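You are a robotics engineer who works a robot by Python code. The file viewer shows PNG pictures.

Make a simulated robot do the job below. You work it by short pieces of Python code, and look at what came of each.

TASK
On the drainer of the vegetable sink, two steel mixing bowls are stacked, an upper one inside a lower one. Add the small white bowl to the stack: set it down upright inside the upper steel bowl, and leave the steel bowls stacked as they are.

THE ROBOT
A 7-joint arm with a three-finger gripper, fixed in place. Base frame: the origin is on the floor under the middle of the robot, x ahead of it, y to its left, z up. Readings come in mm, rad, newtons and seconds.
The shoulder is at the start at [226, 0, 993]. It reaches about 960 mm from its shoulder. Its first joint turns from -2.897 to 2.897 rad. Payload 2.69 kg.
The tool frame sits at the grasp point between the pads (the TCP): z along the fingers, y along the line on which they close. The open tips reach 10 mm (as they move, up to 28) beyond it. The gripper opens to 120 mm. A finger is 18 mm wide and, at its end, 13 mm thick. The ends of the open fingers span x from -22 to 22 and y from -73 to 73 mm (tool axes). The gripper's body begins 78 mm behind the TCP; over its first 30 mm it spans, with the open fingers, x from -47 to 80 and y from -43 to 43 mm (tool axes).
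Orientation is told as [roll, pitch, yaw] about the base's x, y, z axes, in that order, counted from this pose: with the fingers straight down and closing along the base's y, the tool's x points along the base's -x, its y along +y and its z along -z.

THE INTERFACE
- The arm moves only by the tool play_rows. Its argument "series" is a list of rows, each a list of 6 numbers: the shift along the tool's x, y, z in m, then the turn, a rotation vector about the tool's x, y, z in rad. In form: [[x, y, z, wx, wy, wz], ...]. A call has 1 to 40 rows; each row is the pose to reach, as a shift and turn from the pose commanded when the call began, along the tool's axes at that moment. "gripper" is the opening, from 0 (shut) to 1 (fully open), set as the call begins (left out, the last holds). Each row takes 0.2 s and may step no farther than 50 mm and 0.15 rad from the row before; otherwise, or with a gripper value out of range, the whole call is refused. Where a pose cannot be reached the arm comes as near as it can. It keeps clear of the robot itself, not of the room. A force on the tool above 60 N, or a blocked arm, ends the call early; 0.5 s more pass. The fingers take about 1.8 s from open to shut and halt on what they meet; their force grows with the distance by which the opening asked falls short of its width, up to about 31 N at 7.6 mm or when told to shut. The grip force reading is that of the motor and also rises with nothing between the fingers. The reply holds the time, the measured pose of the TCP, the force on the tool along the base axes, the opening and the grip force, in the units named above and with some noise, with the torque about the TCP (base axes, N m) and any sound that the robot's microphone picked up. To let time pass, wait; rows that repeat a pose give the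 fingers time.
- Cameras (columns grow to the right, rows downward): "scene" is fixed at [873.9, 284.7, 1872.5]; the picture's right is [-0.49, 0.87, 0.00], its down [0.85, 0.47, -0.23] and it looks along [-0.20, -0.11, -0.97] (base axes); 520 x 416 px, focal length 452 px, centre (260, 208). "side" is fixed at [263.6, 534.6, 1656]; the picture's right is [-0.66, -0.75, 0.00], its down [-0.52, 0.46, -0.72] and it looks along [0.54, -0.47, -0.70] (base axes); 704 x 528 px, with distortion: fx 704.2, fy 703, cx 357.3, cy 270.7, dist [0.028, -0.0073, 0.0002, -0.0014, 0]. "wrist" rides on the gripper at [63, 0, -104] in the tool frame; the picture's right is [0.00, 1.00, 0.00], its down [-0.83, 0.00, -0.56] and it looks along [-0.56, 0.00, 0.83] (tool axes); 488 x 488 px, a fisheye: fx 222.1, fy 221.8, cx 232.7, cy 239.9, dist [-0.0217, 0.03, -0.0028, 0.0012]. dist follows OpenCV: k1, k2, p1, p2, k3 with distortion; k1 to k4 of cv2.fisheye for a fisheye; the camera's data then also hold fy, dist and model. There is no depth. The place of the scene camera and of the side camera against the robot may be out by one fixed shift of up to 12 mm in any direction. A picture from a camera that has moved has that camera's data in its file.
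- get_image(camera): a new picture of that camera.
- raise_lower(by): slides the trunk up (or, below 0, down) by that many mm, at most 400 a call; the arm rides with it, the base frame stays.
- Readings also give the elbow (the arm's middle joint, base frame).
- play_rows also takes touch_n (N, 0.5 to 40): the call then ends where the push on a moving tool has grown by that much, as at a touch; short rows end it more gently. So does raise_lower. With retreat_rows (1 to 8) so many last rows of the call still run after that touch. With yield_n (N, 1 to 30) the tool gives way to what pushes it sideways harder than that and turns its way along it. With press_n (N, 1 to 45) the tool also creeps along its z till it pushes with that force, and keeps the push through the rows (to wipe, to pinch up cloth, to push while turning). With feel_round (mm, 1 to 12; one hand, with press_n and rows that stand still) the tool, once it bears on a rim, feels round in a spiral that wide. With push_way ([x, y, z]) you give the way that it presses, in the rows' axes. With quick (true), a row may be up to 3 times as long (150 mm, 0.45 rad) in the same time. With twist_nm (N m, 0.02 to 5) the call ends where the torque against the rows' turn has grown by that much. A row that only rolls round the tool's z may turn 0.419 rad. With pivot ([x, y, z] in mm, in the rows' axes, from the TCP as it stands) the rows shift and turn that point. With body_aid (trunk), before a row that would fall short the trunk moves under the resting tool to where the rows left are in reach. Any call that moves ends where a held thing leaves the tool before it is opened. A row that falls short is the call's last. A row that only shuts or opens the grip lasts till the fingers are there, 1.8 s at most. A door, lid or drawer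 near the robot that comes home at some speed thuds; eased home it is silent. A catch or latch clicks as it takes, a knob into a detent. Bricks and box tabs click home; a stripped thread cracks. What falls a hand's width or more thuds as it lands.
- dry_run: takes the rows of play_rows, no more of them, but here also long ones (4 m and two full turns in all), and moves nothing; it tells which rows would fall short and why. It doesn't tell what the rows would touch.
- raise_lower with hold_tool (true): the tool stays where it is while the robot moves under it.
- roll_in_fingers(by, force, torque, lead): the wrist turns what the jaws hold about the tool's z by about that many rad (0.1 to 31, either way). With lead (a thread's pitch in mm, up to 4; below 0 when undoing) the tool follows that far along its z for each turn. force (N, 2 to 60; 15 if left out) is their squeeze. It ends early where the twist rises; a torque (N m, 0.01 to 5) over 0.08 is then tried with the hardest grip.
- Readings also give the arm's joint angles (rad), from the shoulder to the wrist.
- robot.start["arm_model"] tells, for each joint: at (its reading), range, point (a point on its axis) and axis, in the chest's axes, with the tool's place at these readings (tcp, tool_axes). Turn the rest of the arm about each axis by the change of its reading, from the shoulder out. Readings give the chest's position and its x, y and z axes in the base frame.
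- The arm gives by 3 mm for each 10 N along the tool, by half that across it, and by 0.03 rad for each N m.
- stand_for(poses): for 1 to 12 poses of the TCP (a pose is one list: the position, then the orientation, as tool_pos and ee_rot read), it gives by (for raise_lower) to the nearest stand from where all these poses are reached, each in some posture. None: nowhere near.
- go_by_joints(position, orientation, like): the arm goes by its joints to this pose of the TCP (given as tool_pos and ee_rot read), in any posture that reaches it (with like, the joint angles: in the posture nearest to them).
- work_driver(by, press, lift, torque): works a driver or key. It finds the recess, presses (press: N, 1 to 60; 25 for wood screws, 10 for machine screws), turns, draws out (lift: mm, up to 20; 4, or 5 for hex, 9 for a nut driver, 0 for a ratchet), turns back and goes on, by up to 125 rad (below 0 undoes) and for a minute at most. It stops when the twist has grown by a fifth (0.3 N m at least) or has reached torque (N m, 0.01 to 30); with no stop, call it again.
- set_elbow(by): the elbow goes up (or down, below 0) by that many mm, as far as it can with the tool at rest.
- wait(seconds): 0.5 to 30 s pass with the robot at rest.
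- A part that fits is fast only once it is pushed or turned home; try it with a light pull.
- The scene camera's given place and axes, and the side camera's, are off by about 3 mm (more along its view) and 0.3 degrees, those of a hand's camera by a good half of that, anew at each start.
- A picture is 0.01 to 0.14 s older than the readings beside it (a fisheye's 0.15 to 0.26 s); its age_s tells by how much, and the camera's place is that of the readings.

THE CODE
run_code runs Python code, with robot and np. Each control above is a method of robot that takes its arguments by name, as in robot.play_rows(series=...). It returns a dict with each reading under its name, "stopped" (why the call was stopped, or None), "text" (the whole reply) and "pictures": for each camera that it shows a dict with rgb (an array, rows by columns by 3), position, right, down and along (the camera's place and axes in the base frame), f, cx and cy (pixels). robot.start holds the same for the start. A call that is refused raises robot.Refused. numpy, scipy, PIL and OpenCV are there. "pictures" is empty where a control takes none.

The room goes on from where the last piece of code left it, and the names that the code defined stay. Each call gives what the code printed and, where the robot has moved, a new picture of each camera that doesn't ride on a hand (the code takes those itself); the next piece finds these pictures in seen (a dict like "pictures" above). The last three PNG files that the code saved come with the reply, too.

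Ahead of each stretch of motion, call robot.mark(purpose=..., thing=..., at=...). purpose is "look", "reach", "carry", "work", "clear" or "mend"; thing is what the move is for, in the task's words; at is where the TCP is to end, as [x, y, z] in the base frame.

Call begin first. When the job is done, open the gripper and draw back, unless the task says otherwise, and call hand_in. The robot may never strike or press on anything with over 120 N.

Request:
begin()

```text
The code runs in /workdir/runs/start0.
clock: 0.0
tool_pos: [455.5, 50.0, 1161.5]
ee_rot: [0.004, 0.001, 0.002]
force: [0.9, 0.3, 0.8]
wrist_torque: [0.01, -0.02, 0.0]
grip_width: 120.2
grip_force: 0.0
joint angles: [1.147, 2.161, -0.637, 1.932, -0.578, 2.011, -1.81]
elbow: [360.7, -248.5, 1215.7]
trunk travel left (down, up): [-570.0, 43.0]
chest position: [125.1, 0.6, 993.2]
chest axes: [[1.0, 0.0, 0.0], [0.0, 1.0, 0.0], [0.0, 0.0, 1.0]]
at 0 s; pictures: scene, side
```

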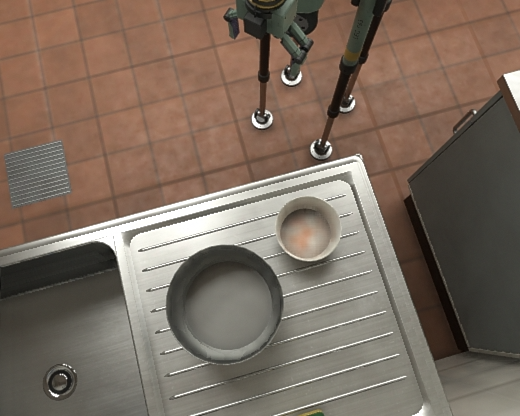

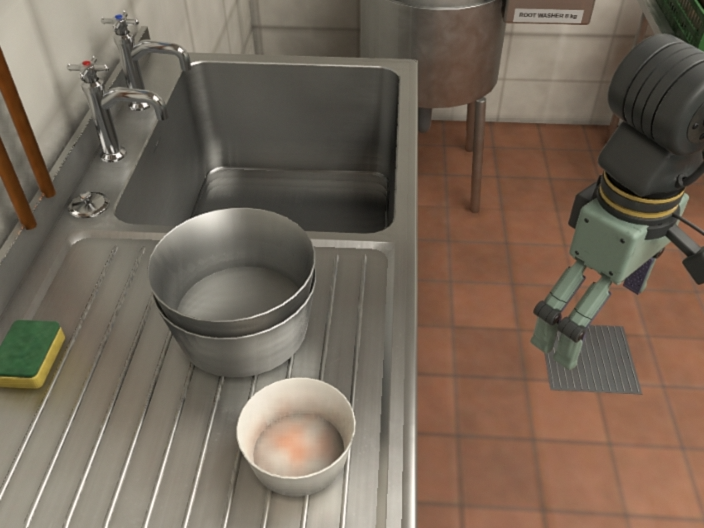

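```python
from PIL import Image
import cv2
print(robot.start.keys())
P=robot.start['pictures']
for k,v in P.items():
    print(k,{a:b for a,b in v.items() if a!='rgb'})
print(robot.start['arm_model'])
w=robot.get_image(camera='wrist')
print(w['text'])
W0=w['pictures']['wrist']
print({a:b for a,b in W0.items() if a!='rgb'})
Image.fromarray(W0['rgb']).resize((976,976),Image.LANCZOS).save('w.png')
Image.fromarray(P['scene']['rgb']).crop((150,180,370,380)).resize((1100,1000),Image.LANCZOS).save('a.png')
Image.fromarray(P['side']['rgb']).crop((130,190,390,510)).resize((1040,1280),Image.LANCZOS).save('b.png')
```

```text
dict_keys(['stopped', 'text', 'clock', 'tool_pos', 'ee_rot', 'force', 'wrist_torque', 'grip_width', 'grip_force', 'joint angles', 'elbow', 'trunk travel left (down, up)', 'chest position', 'chest axes', 'pictures', 'arm_model'])
scene {'position': array([ 873.9,  284.7, 1872.5]), 'right': array([-0.4885,  0.8726,  0.    ]), 'down': array([ 0.8482,  0.4749, -0.2347]), 'along': array([-0.2048, -0.1146, -0.9721]), 'f': 451.9, 'cx': 260.0, 'cy': 208.0, 'age_s': 0.019}
wrist {'position': array([ 391.9,   49.1, 1267.9]), 'right': array([-0.0044,  1.    ,  0.0035]), 'down': array([0.8311, 0.0018, 0.5563]), 'along': array([ 0.5563,  0.0053, -0.8311]), 'f': 222.1, 'cx': 232.7, 'cy': 239.9, 'fy': 221.8, 'dist': array([-0.0217,  0.03  , -0.0028,  0.0012]), 'model': 'fisheye', 'age_s': 0.195}
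side {'position': array([ 263.6,  534.6, 1656. ]), 'right': array([-0.6599, -0.7513,  0.    ]), 'down': array([-0.5223,  0.4588, -0.7188]), 'along': array([ 0.5401, -0.4744, -0.6952]), 'f': 704.2, 'cx': 357.3, 'cy': 270.7, 'fy': 703.0, 'dist': array([ 0.028 , -0.0073,  0.0002, -0.0014,  0.    ]), 'model': 'radial', 'age_s': 0.021}
{'at': [1.14651, 2.16002, -0.63757, 1.93208, -0.5777, 2.00992, -1.80903], 'range': [[-2.86234, 2.86234], [-1.15192, 2.16421], [-2.56563, 2.56563], [0.03491, 2.56563], [-2.86234, 2.86234], [-2.00713, 2.00713], [-3.00197, 3.00197]], 'point': [[100.0, 0.0, 100.0], [100.0, 0.0, 0.0], [137.0, -81.8, 60.0], [235.9, -249.8, 223.6], [276.3, -165.5, 299.7], [328.8, 49.3, 404.6], [328.8, 49.6, 334.6]], 'axis': [[0.0, 0.0, -1.0], [-0.9113, -0.4117, 0.0], [0.3423, -0.7576, 0.5557], [-0.8685, -0.0295, 0.4948], [0.2144, 0.8777, 0.4286], [-0.9716, 0.2365, 0.0017], [-0.0008, 0.004, -1.0]], 'slides': [False, False, False, False, False, False, False], 'tcp': [328.6, 50.3, 169.2], 'tool_axes': [[-1.0, 0.0005, 0.0008], [0.0005, 1.0, 0.004], [-0.0008, 0.004, -1.0]]}
taken
{'position': array([ 391.9,   49.1, 1267.9]), 'right': array([-0.0044,  1.    ,  0.0035]), 'down': array([0.8311, 0.0018, 0.5563]), 'along': array([ 0.5563,  0.0053, -0.8311]), 'f': 222.1, 'cx': 232.7, 'cy': 239.9, 'fy': 221.8, 'dist': array([-0.0217,  0.03  , -0.0028,  0.0012]), 'model': 'fisheye', 'age_s': 0.195}
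at 0 s; pictures: w.png, a.png, b.png
```

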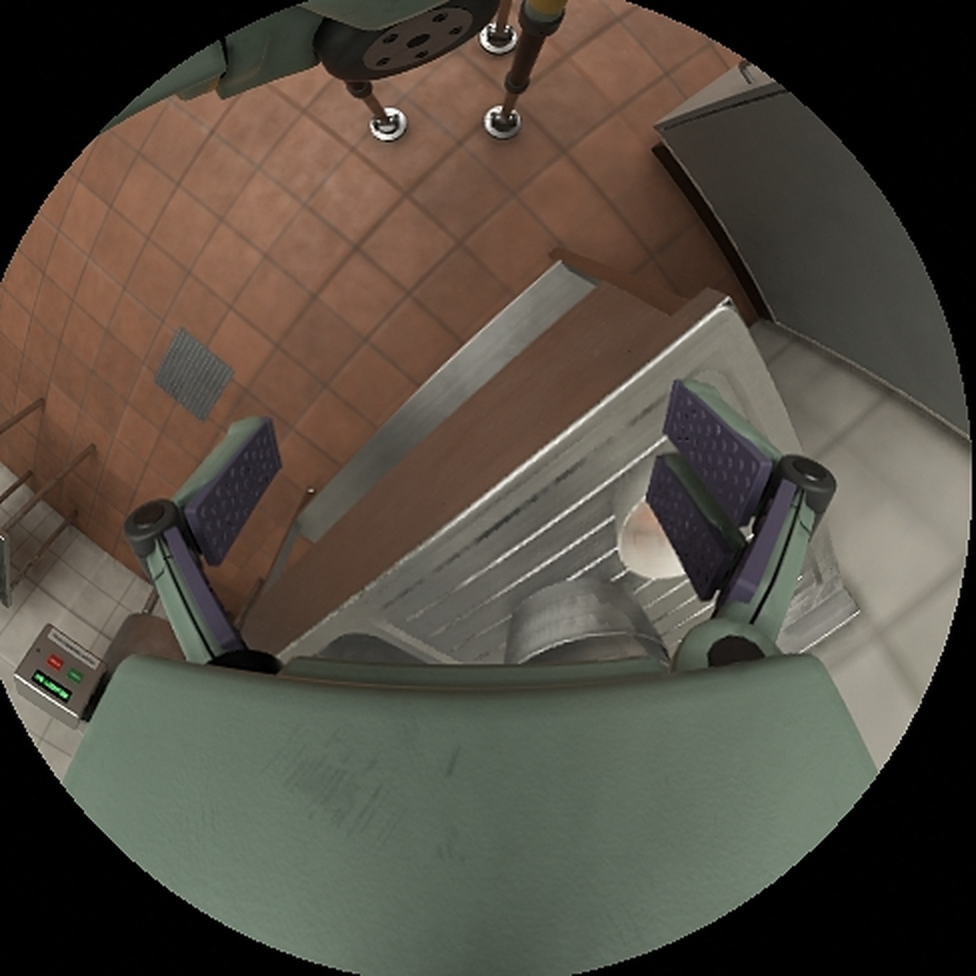

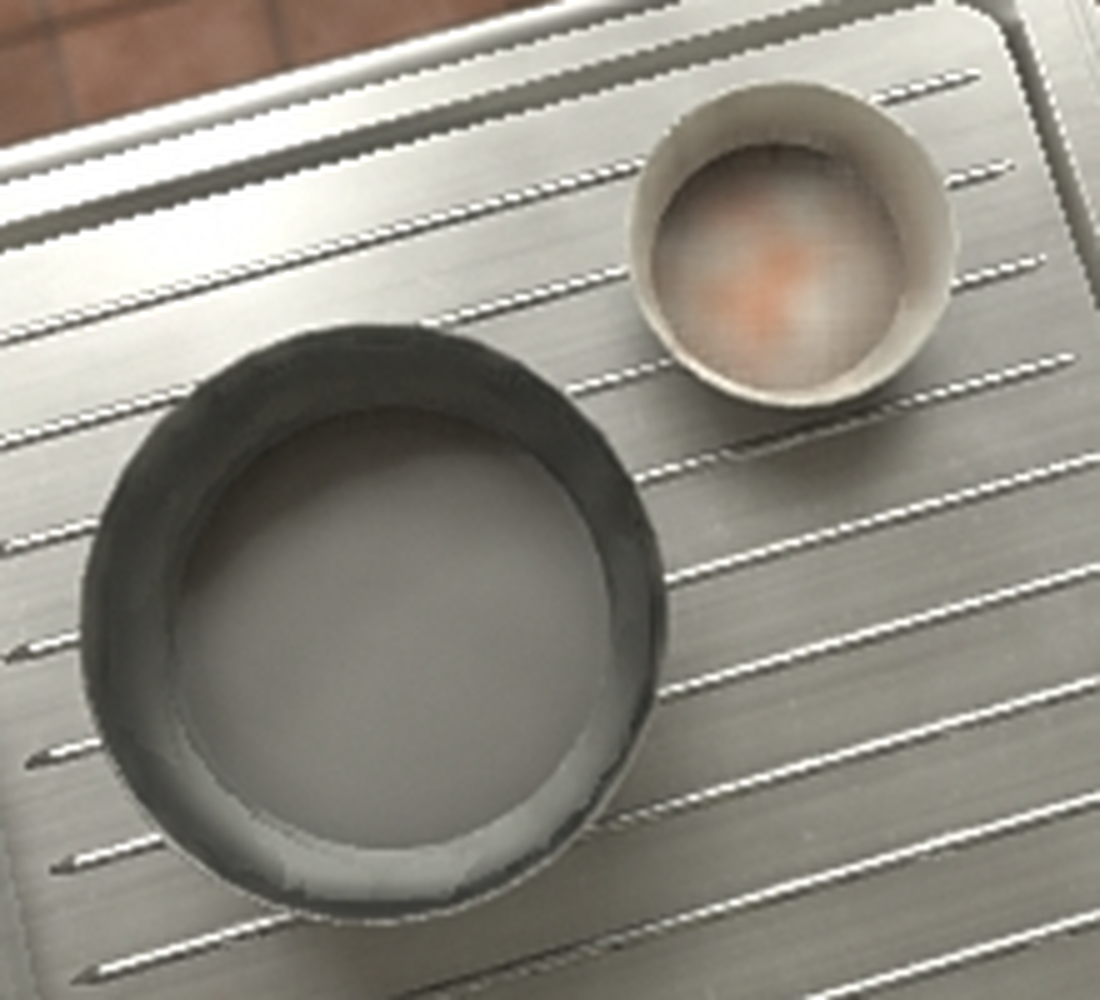

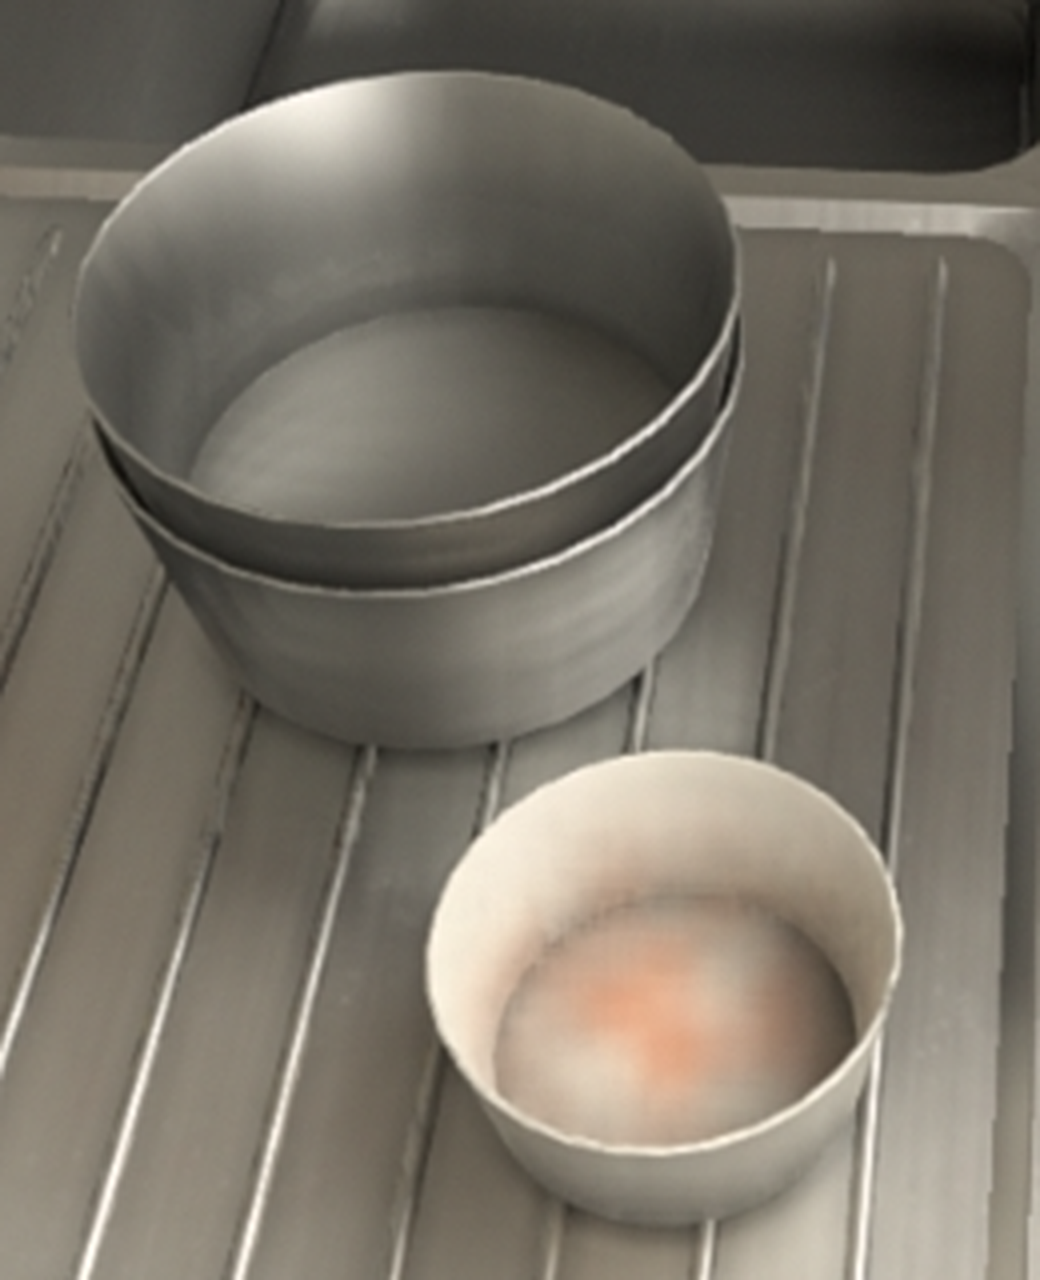

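```python
from scipy.optimize import least_squares
from scipy.spatial.transform import Rotation as Rot
def proj(c,X):
    X=np.atleast_2d(np.array(X,float))-c['position']
    x=X@c['right'];y=X@c['down'];z=X@c['along']
    fy=c.get('fy',c['f'])
    m=c.get('model')
    if m=='fisheye':
        r=np.hypot(x,y);th=np.arctan2(r,z);k=c['dist']
        td=th*(1+k[0]*th**2+k[1]*th**4+k[2]*th**6+k[3]*th**8)
        a=x/np.maximum(r,1e-9)*td;b=y/np.maximum(r,1e-9)*td
    else:
        a=x/z;b=y/z
        if m=='radial':
            k1,k2,p1,p2,k3=c['dist'];r2=a*a+b*b;s=1+k1*r2+k2*r2**2+k3*r2**3
            a,b=a*s+2*p1*a*b+p2*(r2+2*a*a),b*s+p1*(r2+2*b*b)+2*p2*a*b
    return np.c_[c['cx']+c['f']*a,c['cy']+fy*b]
def ray(c,uv):
    K=np.array([[c['f'],0,c['cx']],[0,c.get('fy',c['f']),c['cy']],[0,0,1.]])
    p=np.array(uv,float).reshape(-1,1,2);m=c.get('model')
    if m=='fisheye': q=cv2.fisheye.undistortPoints(p,K,np.array(c['dist'],float))
    else: q=cv2.undistortPoints(p,K,np.array(c['dist'],float) if m else None)
    q=q.reshape(-1,2)
    d=q[:,:1]*c['right']+q[:,1:]*c['down']+c['along']
    return d/np.linalg.norm(d,axis=1)[:,None]
def onz(c,uv,z):
    d=ray(c,uv);t=(z-c['position'][2])/d[:,2]
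    return c['position']+d*t[:,None]
A=lambda pts:np.array(pts,float)/5+[150,180]-0.5
B=lambda pts:np.array(pts,float)/4+[130,190]-0.5
def fit(obs,x0):
    def res(p):
        return np.concatenate([np.linalg.norm(onz(c,uv,p[2])[:,:2]-p[:2],axis=1)-p[3] for c,uv in obs])
    r=least_squares(res,x0);return r.x,np.sqrt(np.mean(r.fun**2))
sc,sd=P['scene'],P['side']
w_sc=A([(793,81),(958,245),(793,408),(628,243),(676,128),(908,127),(910,360),(677,360)])
w_sd=B([(680,750),(902,935),(650,1155),(427,970),(500,815),(830,802),(820,1095),(500,1107)])
s_sc=A([(375,323),(668,620),(375,922),(81,620),(166,410),(582,408),(585,832),(166,835)])
s_sd=B([(445,70),(740,265),(370,526),(77,320),(200,137),(650,122),(620,455),(170,480)])
for name,a,b,x0 in [('white',w_sc,w_sd,[700,280,900,70]),('steel',s_sc,s_sd,[850,180,950,110])]:
    print(name,fit([(sc,a),(sd,b)],x0))
    for z in (880,900,920,940,960,980,1000):
        out=[]
        for c,uv in ((sc,a),(sd,b)):
            X=onz(c,uv,z)[:,:2]
            r=least_squares(lambda p:np.linalg.norm(X-p[:2],axis=1)-p[2],[*X.mean(0),70])
            out.append((r.x.round(1),round(np.sqrt(np.mean(r.fun**2)),2)))
        print(z,out)
wb_sc=A([(778,145),(651,265),(905,265),(690,180),(865,178),(778,392)])
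wb_sd=B([(690,893),(495,1070),(855,1025),(560,940),(800,930)])
print('white bottom',fit([(sc,wb_sc),(sd,wb_sd)],[700,280,850,50]))
sb_sc=A([(390,405),(172,630),(610,630),(390,848),(235,470),(545,470),(545,785),(235,785)])
sb_sd=B([(470,306),(190,475),(675,388),(300,350),(590,328)])
print('steel bottom',fit([(sc,sb_sc),(sd,sb_sd)],[850,180,880,90]))
def tri(obs):
    M=np.zeros((3,3));v=np.zeros(3)
    for c,uv in obs:
        d=ray(c,uv)[0];Q=np.eye(3)-np.outer(d,d);M+=Q;v+=Q@c['position']
    X=np.linalg.solve(M,v)
    return X.round(1),[ (proj(c,X)[0]-np.array(uv).ravel()).round(1) for c,uv in obs]
print('rib1 end',tri([(sc,(139,251)),(sd,B([(942,258)]))]))
print('rib2 end',tri([(sc,(142.5,270)),(sd,B([(831,258)]))]))
```

```text
white (array([666.1873604 , 281.14561311, 948.95162674,  69.19157846]), np.float64(2.122075213542908))
880 [(array([652. , 283.8,  74.1]), np.float64(0.6)), (array([704. , 253.6,  76.1]), np.float64(0.33))]
900 [(array([656.5, 283.8,  72.6]), np.float64(0.59)), (array([692.6, 260.8,  74.1]), np.float64(0.32))]
920 [(array([660.9, 283.8,  71.1]), np.float64(0.58)), (array([681.3, 268.1,  72.2]), np.float64(0.32))]
940 [(array([665.4, 283.8,  69.6]), np.float64(0.56)), (array([669.9, 275.3,  70.2]), np.float64(0.31))]
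960 [(array([669.9, 283.8,  68.2]), np.float64(0.55)), (array([658.6, 282.5,  68.3]), np.float64(0.3))]
980 [(array([674.3, 283.8,  66.7]), np.float64(0.54)), (array([647.2, 289.8,  66.3]), np.float64(0.29))]
1000 [(array([678.8, 283.9,  65.2]), np.float64(0.53)), (array([635.9, 297. ,  64.3]), np.float64(0.28))]
steel (array([ 881.74375227,  212.7283797 , 1022.07262022,  108.51784507]), np.float64(1.4983729010152493))
880 [(array([883.9, 202.6, 126.4]), np.float64(0.78)), (array([1019.2,  138.6,  133. ]), np.float64(0.95))]
900 [(array([883.7, 204.3, 123.9]), np.float64(0.76)), (array([999.7, 148.8, 129.6]), np.float64(0.92))]
920 [(array([883.5, 206. , 121.3]), np.float64(0.75)), (array([980.3, 159. , 126.2]), np.float64(0.9))]
940 [(array([883.3, 207.6, 118.8]), np.float64(0.73)), (array([960.8, 169.2, 122.8]), np.float64(0.87))]
960 [(array([883.1, 209.3, 116.2]), np.float64(0.72)), (array([941.3, 179.4, 119.3]), np.float64(0.85))]
980 [(array([882.9, 210.9, 113.7]), np.float64(0.7)), (array([921.8, 189.6, 115.9]), np.float64(0.82))]
1000 [(array([882.7, 212.6, 111.1]), np.float64(0.68)), (array([902.4, 199.8, 112.5]), np.float64(0.8))]
white bottom (array([666.26342367, 280.8092767 , 891.29372682,  55.3995032 ]), np.float64(2.3198739203151737))
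steel bottom (array([882.81414323, 212.53468352, 923.4909277 ,  89.87476204]), np.float64(1.3680631367588254))
rib1 end (array([878.8, -17.6, 892. ]), [array([-0.9, -1.4]), array([-2.2,  0.8])])
rib2 end (array([910.7,  11.9, 888.5]), [array([-0.5, -0.9]), array([-1.3,  0.4])])
at 0 s; pictures: none, as the robot has not moved
```

```python
def circ(c,z,r,n=72):
    t=np.linspace(0,2*np.pi,n,endpoint=False)
    return np.c_[c[0]+r*np.cos(t),c[1]+r*np.sin(t),np.full(n,z)]
def overlay(c,sets,box,s,name):
    im=np.array(Image.fromarray(c['rgb']).crop(box).resize(((box[2]-box[0])*s,(box[3]-box[1])*s),Image.LANCZOS))
    cols=[(255,0,0),(0,255,0),(0,128,255),(255,255,0),(255,0,255),(0,255,255)]
    for i,X in enumerate(sets):
        for u,v in proj(c,X):
            cv2.circle(im,(int((u+.5-box[0])*s),int((v+.5-box[1])*s)),2,cols[i%6],-1)
    Image.fromarray(im).save(name)
R0=np.diag([-1.,1,-1])
def Rof(rpy): return Rot.from_euler('xyz',rpy).as_matrix()@R0
ob=B([(660,1226),(560,1203),(770,1198)])
for z in (880,885,890,895):
    print(z,np.linalg.norm(onz(sd,ob,z)[:,:2]-[664.8,278.5],axis=1).round(1), np.linalg.norm(onz(sd,B([(430,749),(300,728),(600,705)]),z)[:,:2]-[881,211],axis=1).round(1))
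p0=np.array(robot.start['tool_pos']);Rs=Rof(robot.start['ee_rot'])
tips=np.array([[x,y,10] for x in(-22,-4,4,22) for y in (60,73)]+[[x,y,10] for x in(-9,9) for y in (-60,-73)])
overlay(sd,[p0+tips@Rs.T],(510,170,704,400),5,'a.png')
overlay(sc,[p0+tips@Rs.T],(210,0,330,80),9,'c.png')
overlay(sd,[circ((664.8,278.5),949,69.3),circ((664.8,278.5),891,55),circ((881,211),1022,108.5),circ((881,211),923.5,90)],(130,190,390,510),4,'b.png')
def rows_of(poses,p,R):
    return [list(R.T@(np.array(q)-p)/1000)+list(Rot.from_matrix(R.T@Q).as_rotvec()) for q,Q in poses]
Rg=Rof([0.21,0,0])
print(robot.dry_run(series=rows_of([((666,200,1015),Rg),((666,215,941),Rg),((666,215,1110),Rg),((882,150,1110),Rg),((882,150,975),Rg),((882,120,1130),Rg)],p0,Rs))['text'])
```

```text
880 [53.6 56.3 53.9] [84.2 88.1 86.2]
885 [56.3 58.2 56.3] [88.  90.7 89.6]
890 [58.9 60.2 58.8] [91.8 93.5 93.2]
895 [61.6 62.2 61.3] [95.7 96.3 96.7]
would fall short: row 4, 5, 6 (row 4: joint 6 at its end (1 is at the shoulder); short by 31.0 mm and 0.0 rad; no clear posture reaches the last pose from here; it does with the tool turned by [0.367, -0.367, -0.07] rad about the base axes; with body_aid the robot looks for a place from which the rows are in reach)
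at 0 s; pictures: scene, side, a.png, c.png, b.png
```

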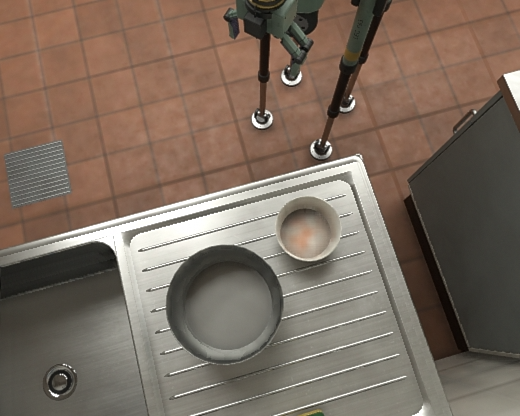

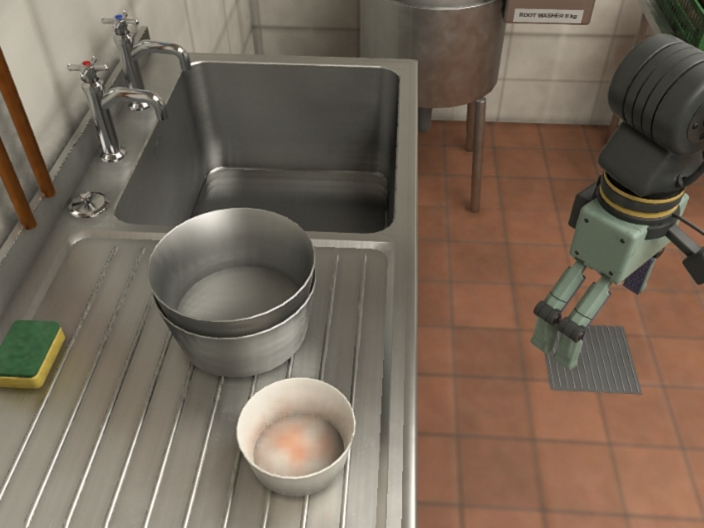

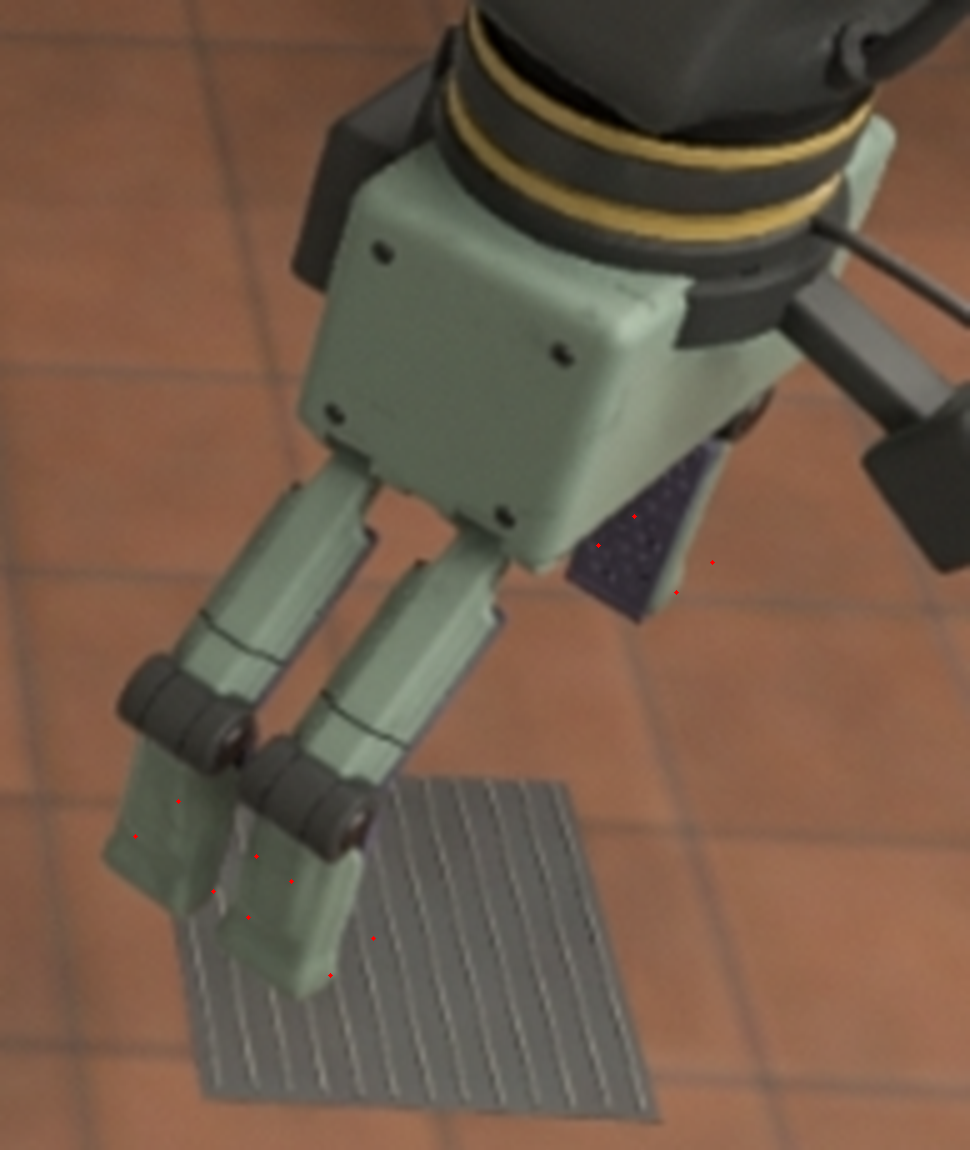

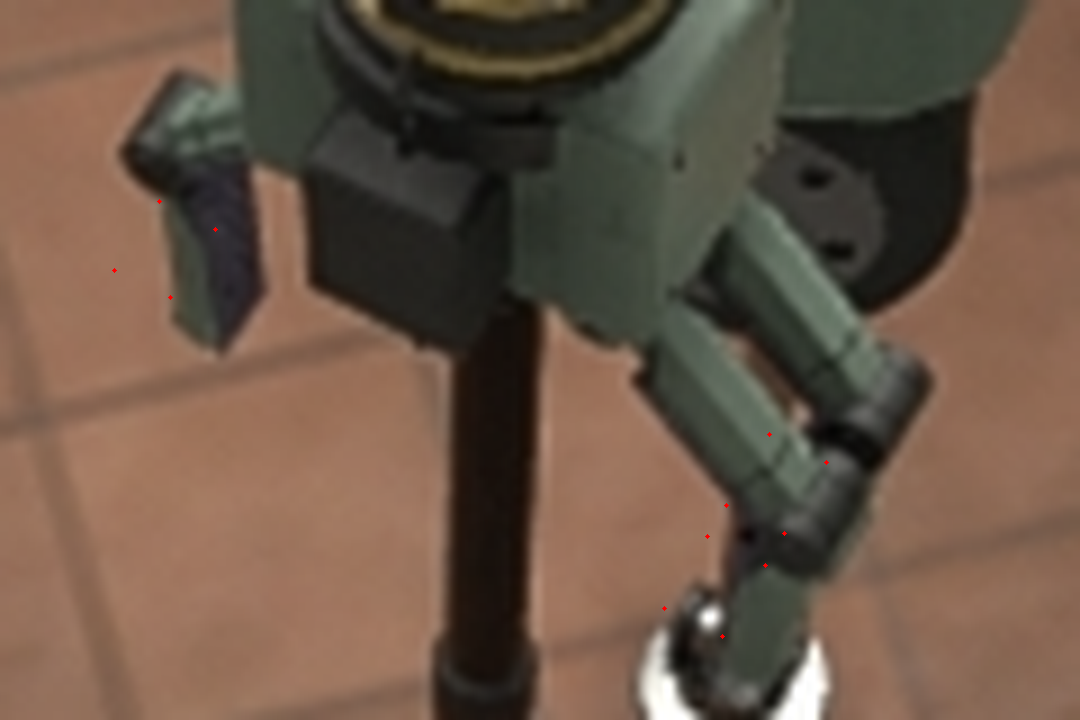

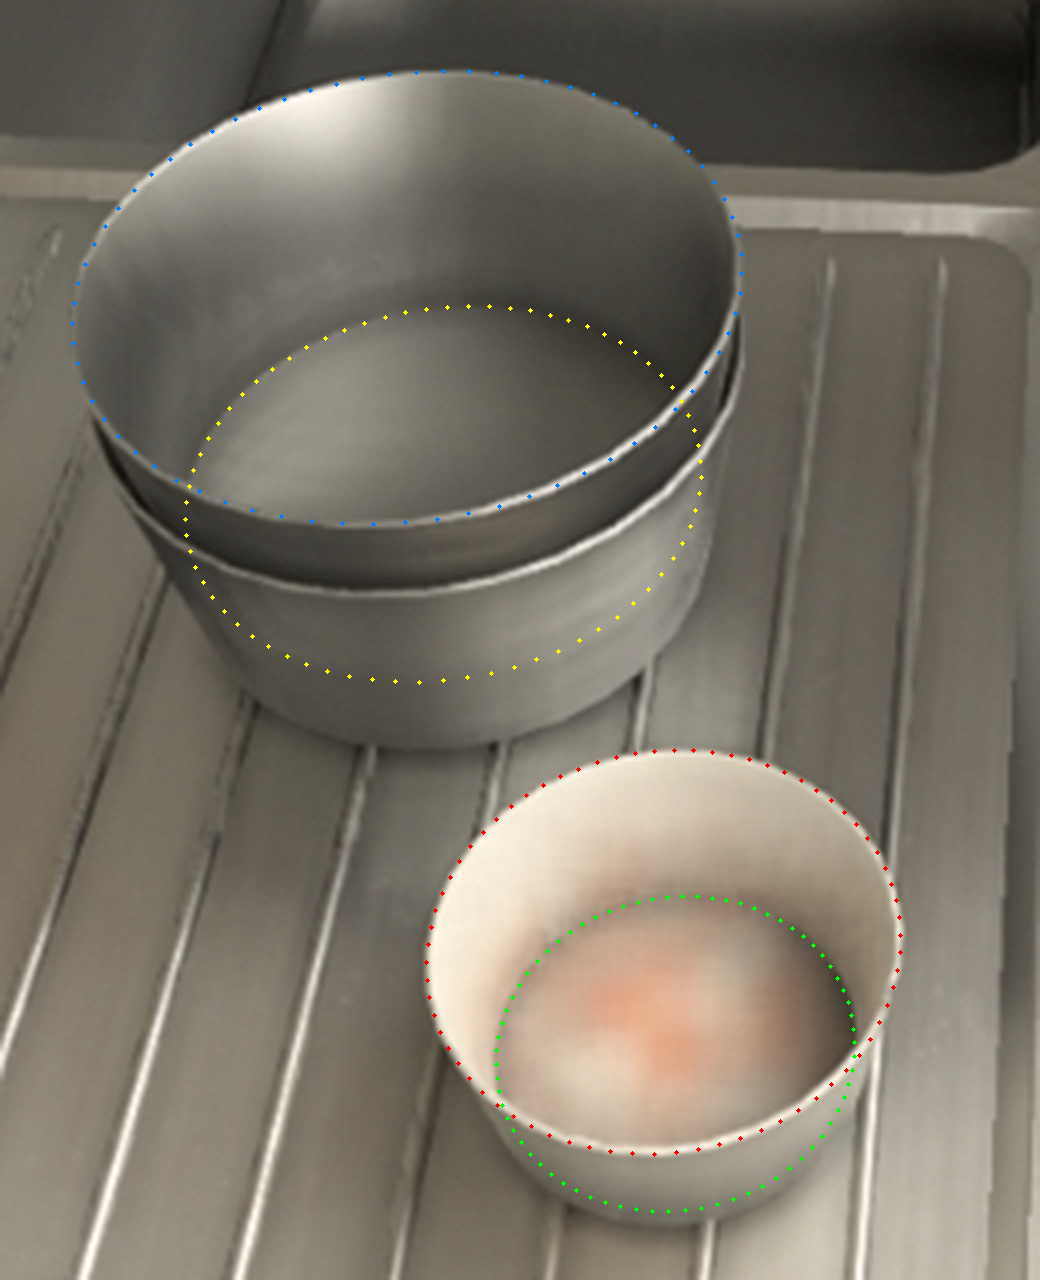

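```python
cw=np.array([664,272.]);cs=np.array([880,204.])
for yaw in (-0.5,-0.8,-1.0,-1.25,-1.5):
    Rg=Rof([0.205,0,yaw]);u=np.array([-np.sin(yaw),np.cos(yaw)])
    g=np.r_[cw-66*u,941];s=np.r_[cs-63*u,977];z=Rg[:,2]
    poses=[(g-75*z,Rg),(g,Rg),(np.r_[g[:2],1105],Rg),(np.r_[s[:2],1105],Rg),(s,Rg),(s-125*z,Rg)]
    print(yaw,robot.dry_run(series=rows_of(poses,p0,Rs))['text'])
    print('   ',robot.stand_for(poses=[list(map(float,q))+[0.205,0,yaw] for q,_ in poses])['text'])
```

```text
-0.5 every row is in reach
    by: None
-0.8 every row is in reach
    by: 0.0
-1.0 every row is in reach
    by: 0.0
-1.25 every row is in reach
    by: 0.0
-1.5 every row is in reach
    by: 0.0
at 0 s; pictures: scene, side
```

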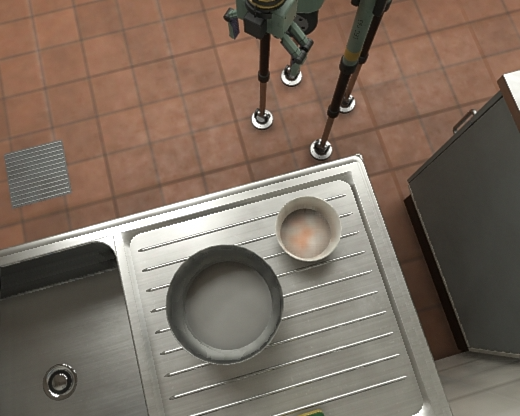

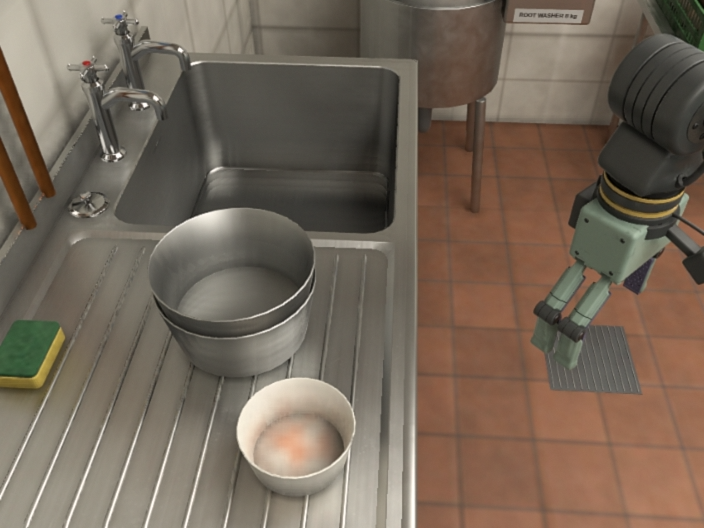

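```python
from scipy.spatial.transform import Slerp
yaw=-1.1;tilt=0.205
Rg=Rof([tilt,0,yaw]);u=np.array([-np.sin(yaw),np.cos(yaw)]);zt=Rg[:,2]
g=np.r_[cw-66*u,941];pre=g-70*zt
cmd=[p0.copy(),Rs.copy()]
def line(p1,R1,n):
    s=np.linspace(0,1,n+1)[1:];s=(1-np.cos(np.pi*s))/2
    sl=Slerp([0,1],Rot.from_matrix([cmd[1],R1]))
    return [(cmd[0]+(p1-cmd[0])*t,sl(t).as_matrix()) for t in s]
def play(poses,**k):
    r=robot.play_rows(series=[[float(a) for a in row] for row in rows_of(poses,*cmd)],**k)
    if r['stopped']: cmd[0]=np.array(r['tool_pos']);cmd[1]=Rof(r['ee_rot'])
    else: cmd[0]=np.array(poses[-1][0],float);cmd[1]=poses[-1][1]
    print(r['text']);return r
robot.mark(purpose='reach',thing='small white bowl',at=[float(a) for a in pre])
r=play(line(pre,Rg,14),gripper=0.35)
print(pre)
W1=robot.get_image(camera='wrist')['pictures']['wrist']
overlay(W1,[circ(cw,949,69.3),circ(cw,891,55),circ(cs,1022,108.5)],(0,0,488,488),2,'w.png')
```

```text
clock: 3.2
tool_pos: [592.6, 235.9, 1008.9]
ee_rot: [0.206, -0.003, -1.099]
force: [0.5, -0.1, 0.7]
wrist_torque: [-0.01, 0.0, 0.02]
grip_width: 42.7
grip_force: 0.1
joint angles: [0.525, 1.979, -1.14, 1.96, -1.206, 1.684, -0.489]
elbow: [526.2, -135.3, 1147.4]
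joints allow a turn about the tool's z of: [3.491, -2.618]
trunk travel left (down, up): [-570.0, 43.0]
chest position: [125.1, 0.6, 992.8]
chest axes: [[1.0, 0.0, 0.0], [0.0, 1.0, 0.0], [0.0, 0.0, 1.0]]
[ 592.48087565  235.59904679 1009.53426892]
at 3 s; pictures: scene, side, w.png
```

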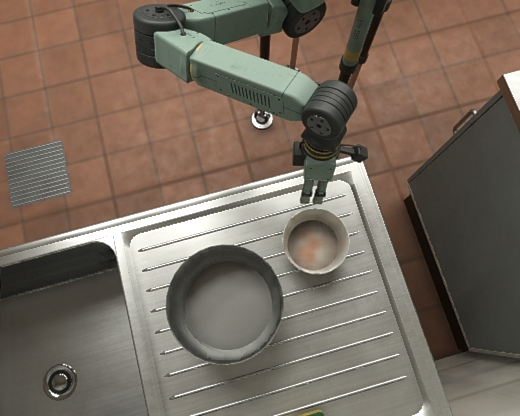

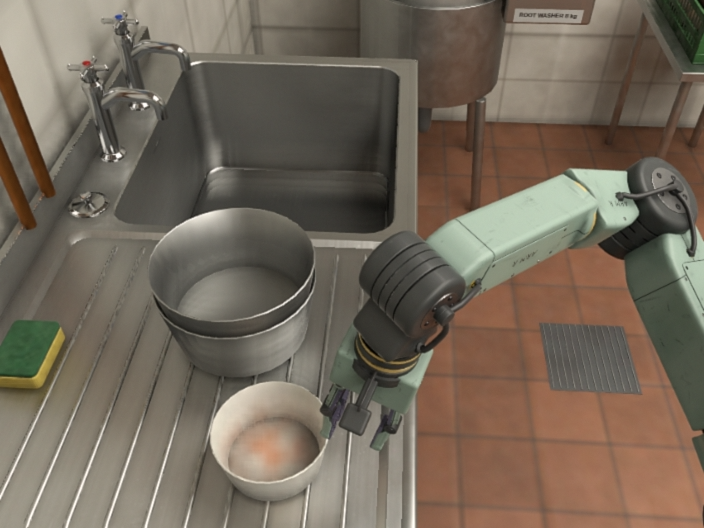

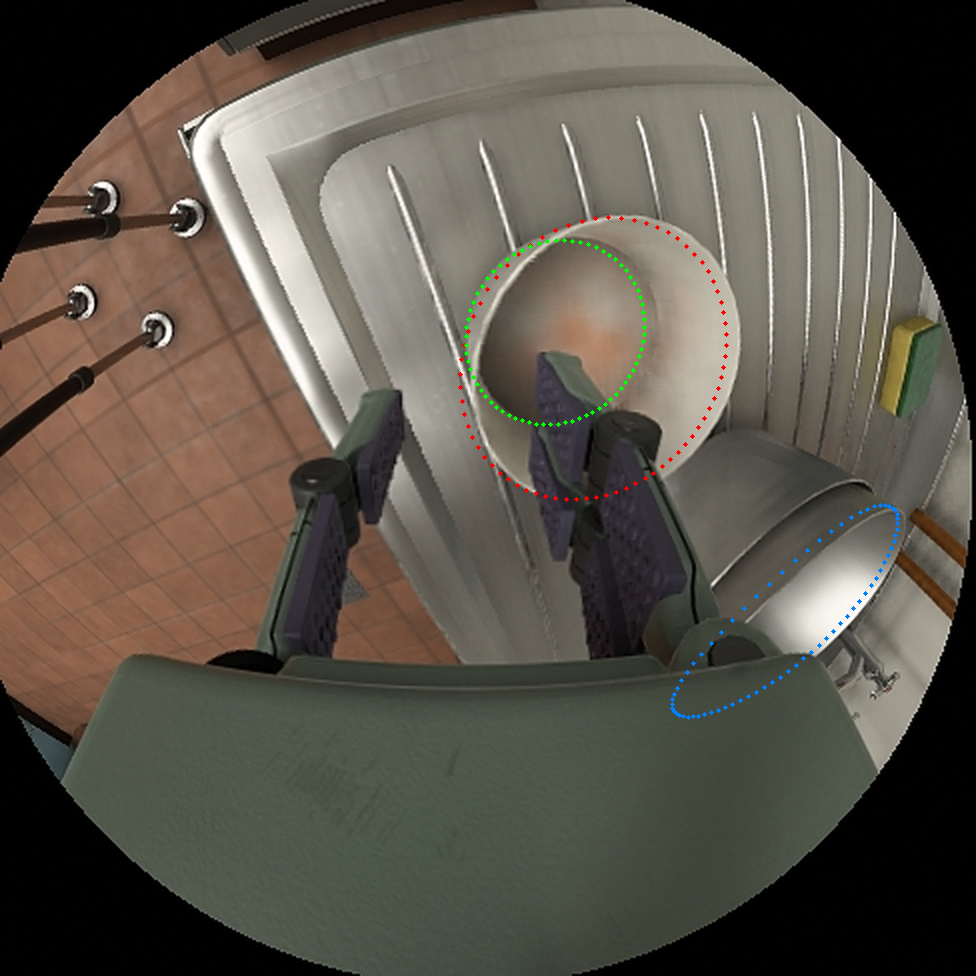

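```python
sc1=robot.get_image(camera='scene')['pictures']['scene'];sd1=robot.get_image(camera='side')['pictures']['side']
W1=robot.get_image(camera='wrist')['pictures']['wrist']
for c in (sc1,sd1,W1): print({a:b for a,b in c.items() if a!='rgb'})
Image.fromarray(sc1['rgb']).crop((150,180,370,380)).resize((1100,1000),Image.LANCZOS).save('a.png')
Image.fromarray(sd1['rgb']).crop((130,190,410,510)).resize((1120,1280),Image.LANCZOS).save('b.png')
Image.fromarray(W1['rgb']).crop((170,40,470,350)).resize((1200,1240),Image.LANCZOS).save('w.png')
```

```text
{'position': array([ 873.9,  284.7, 1872.5]), 'right': array([-0.4885,  0.8726,  0.    ]), 'down': array([ 0.8482,  0.4749, -0.2347]), 'along': array([-0.2048, -0.1146, -0.9721]), 'f': 451.9, 'cx': 260.0, 'cy': 208.0, 'age_s': 0.04}
{'position': array([ 263.6,  534.6, 1656. ]), 'right': array([-0.6599, -0.7513,  0.    ]), 'down': array([-0.5223,  0.4588, -0.7188]), 'along': array([ 0.5401, -0.4744, -0.6952]), 'f': 704.2, 'cx': 357.3, 'cy': 270.7, 'fy': 703.0, 'dist': array([ 0.028 , -0.0073,  0.0002, -0.0014,  0.    ]), 'model': 'radial', 'age_s': 0.041}
{'position': array([ 544.1,  282.6, 1114.3]), 'right': array([0.8689, 0.4504, 0.2053]), 'down': array([ 0.28  , -0.7892,  0.5465]), 'along': array([ 0.4082, -0.4174, -0.8119]), 'f': 222.1, 'cx': 232.7, 'cy': 239.9, 'fy': 221.8, 'dist': array([-0.0217,  0.03  , -0.0028,  0.0012]), 'model': 'fisheye', 'age_s': 0.215}
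at 4 s; pictures: a.png, b.png, w.png
```

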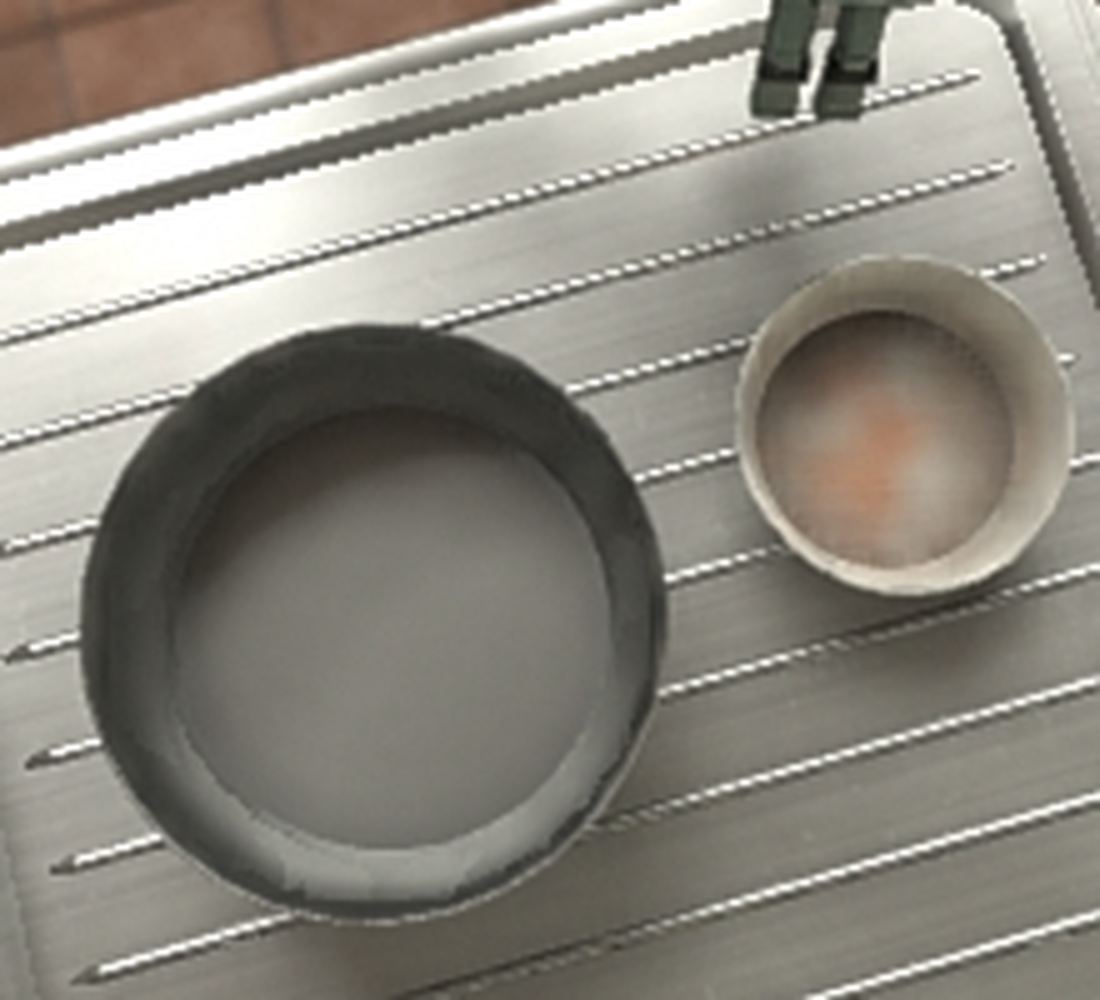

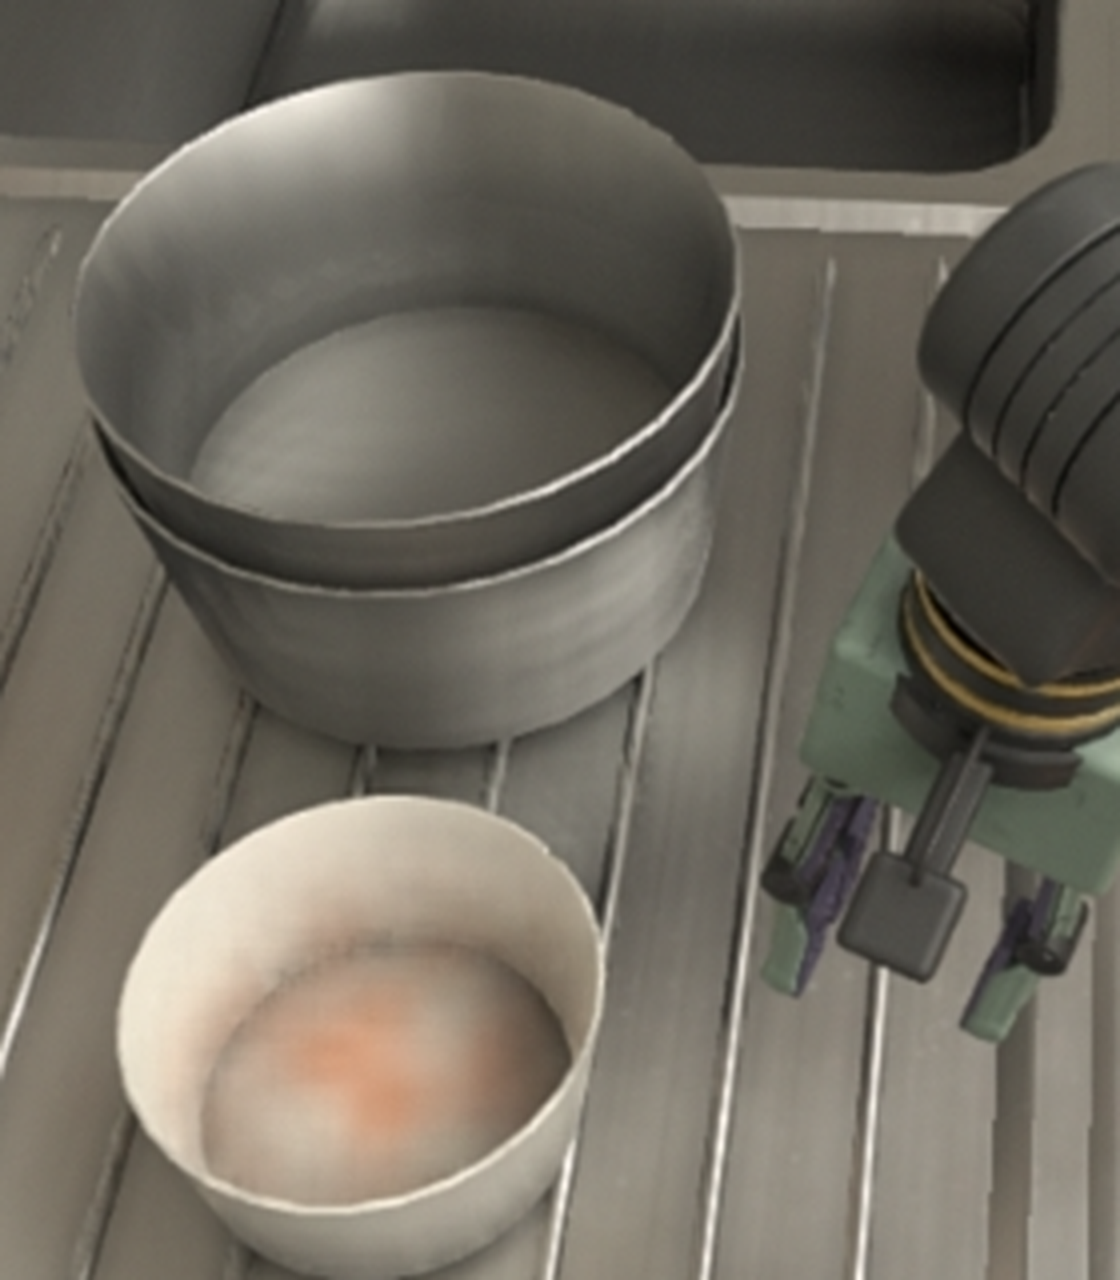

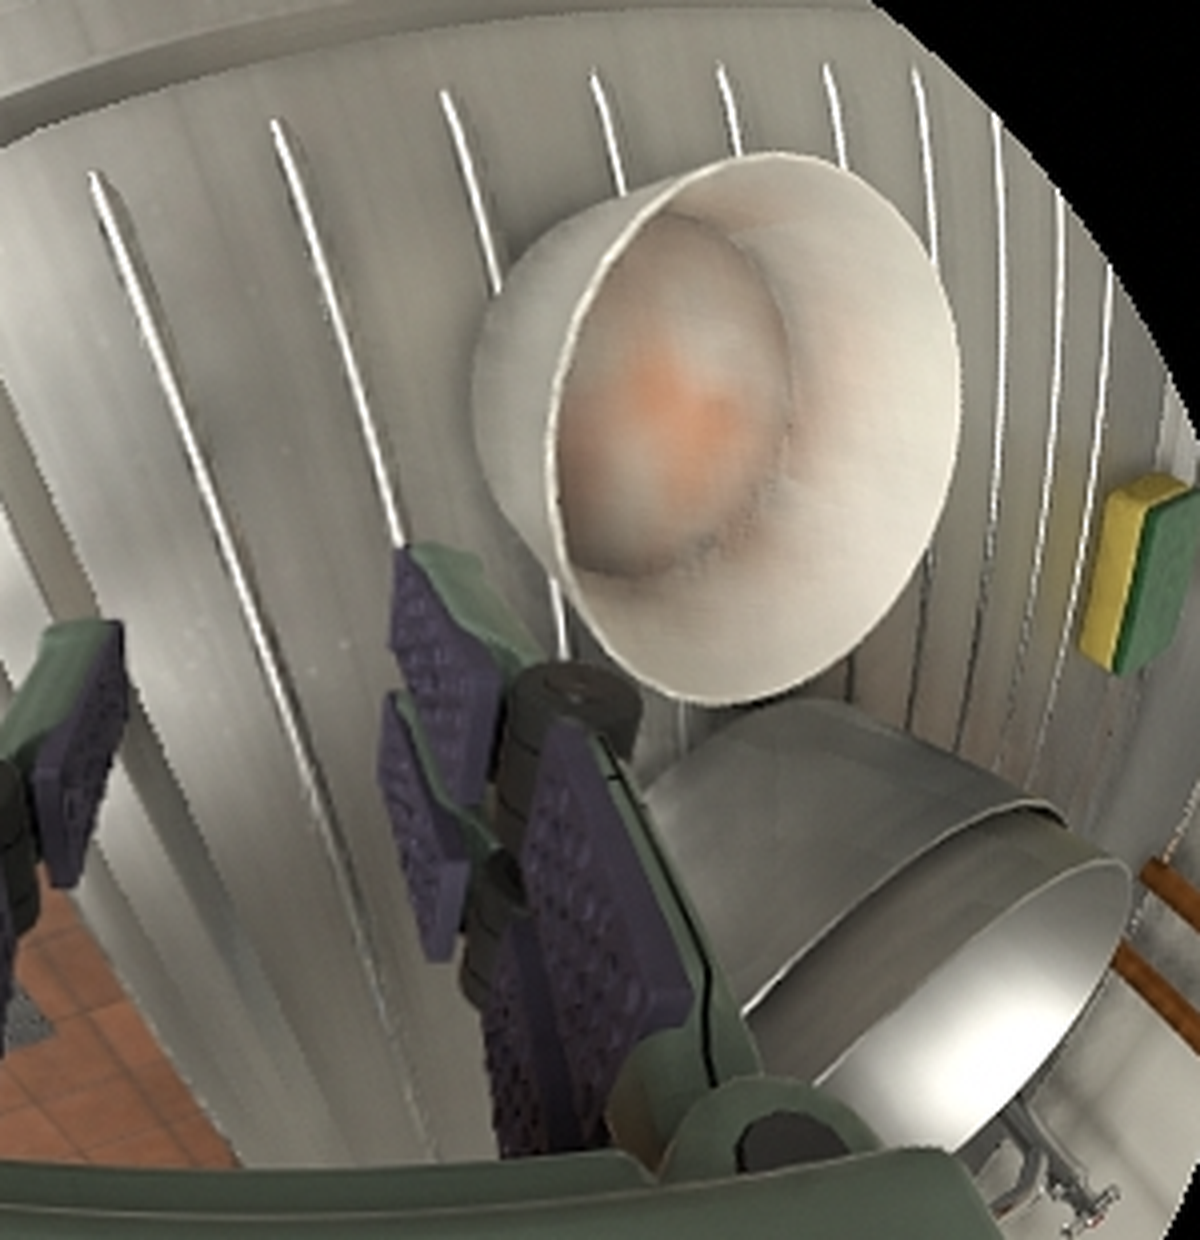

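```python
r2=robot.get_image(camera='scene');print(r2['text']);sc2=r2['pictures']['scene'];sd2=robot.get_image(camera='side')['pictures']['side']
W2=robot.get_image(camera='wrist')['pictures']['wrist']
C=lambda pts:np.array(pts,float)/4+[170,40]-0.5
w_sc=A([(903,255),(1076,425),(905,596),(734,425),(784,305),(1025,305),(1026,546),(785,546)])
w_sd=B([(400,795),(605,975),(340,1213),(117,1030),(200,866),(545,848),(520,1142),(200,1178)])
w_w=C([(780,152),(961,390),(725,705),(548,460),(575,320),(660,200),(880,195),(935,270),(930,550),(850,655),(620,655),(560,570)])
s_w=C([(815,1083),(900,995),(1000,910),(1100,858),(1131,890),(1100,985),(1020,1092),(965,1147)])
ribs_w=C([(93,172),(274,120),(444,90),(594,70)]);ribs_sc=A([(980,75),(1014,165),(1047,259),(1078,357)])
def sh(c,d): return {**c,'position':c['position']+d}
def res(p):
    d=p[8:11];a=sh(sc,d+p[11:14]);b=sh(sd,d+p[14:17]);o=[]
    for q,obs in ((p[0:4],[(a,w_sc),(b,w_sd),(W1,w_w)]),(p[4:8],[(a,s_sc),(b,s_sd),(W1,s_w)])):
        for c,uv in obs:
            pr=proj(c,circ(q[:2],q[2],q[3],180))
            for x in uv:
                i=np.argmin(np.linalg.norm(pr-x,axis=1));t=pr[(i+1)%180]-pr[i-1];t/=np.linalg.norm(t);e=x-pr[i]
                o.append((t[0]*e[1]-t[1]*e[0])/0.6)
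    o+=list(((onz(a,ribs_sc,p[17])-onz(W1,ribs_w,p[17]))[:,:2]/2).ravel())
    o+=list(p[11:17]/4)+list(d/8)
    return np.array(o)
f=least_squares(res,[708,350,949,69.3,880,204,1022,108.5,0,-9,0,0,0,0,0,0,0,887],diff_step=None)
print(f.x.round(1),np.sqrt(np.mean(f.fun**2)))
print(fit([(sc,w_sc),(sd,w_sd)],[700,350,950,70]))
for z in (940,945,950,955,960):
    X=onz(W1,w_w,z)[:,:2];q=least_squares(lambda p:np.linalg.norm(X-p[:2],axis=1)-p[2],[*X.mean(0),70]);print(z,q.x.round(1),np.sqrt(np.mean(q.fun**2)).round(2))
F=f.x
overlay(W2,[circ(F[:2],F[2],F[3]),circ(F[:2],F[2]-58,55),circ(F[4:6],F[6],F[7]),circ(F[:2],F[2]-63,57)],(170,40,470,350),4,'w.png')
overlay(sh(sc2,F[8:11]+F[11:14]),[circ(F[:2],F[2],F[3]),circ(F[:2],F[2]-58,55),circ(F[4:6],F[6],F[7])],(150,160,380,380),5,'a.png')
```

```text
taken
[ 7.0370e+02  3.3700e+02  9.5310e+02  7.0400e+01  8.7210e+02  1.9820e+02
  1.0307e+03  1.0890e+02 -7.2000e+00 -1.4900e+01  5.0000e+00 -2.1000e+00
 -3.2000e+00 -6.0000e-01  3.0000e-01 -5.0000e-01  1.9000e+00  9.0710e+02] 2.045639044980003
(array([710.53267394, 356.53388874, 948.19256841,  69.67353813]), np.float64(1.9082788377282385))
940 [717.9 339.9  77. ] 0.88
945 [713.  338.2  74.8] 0.85
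950 [708.  336.6  72.6] 0.83
955 [703.  334.9  70.4] 0.8
960 [698.  333.3  68.2] 0.78
at 4 s; pictures: w.png, a.png
```

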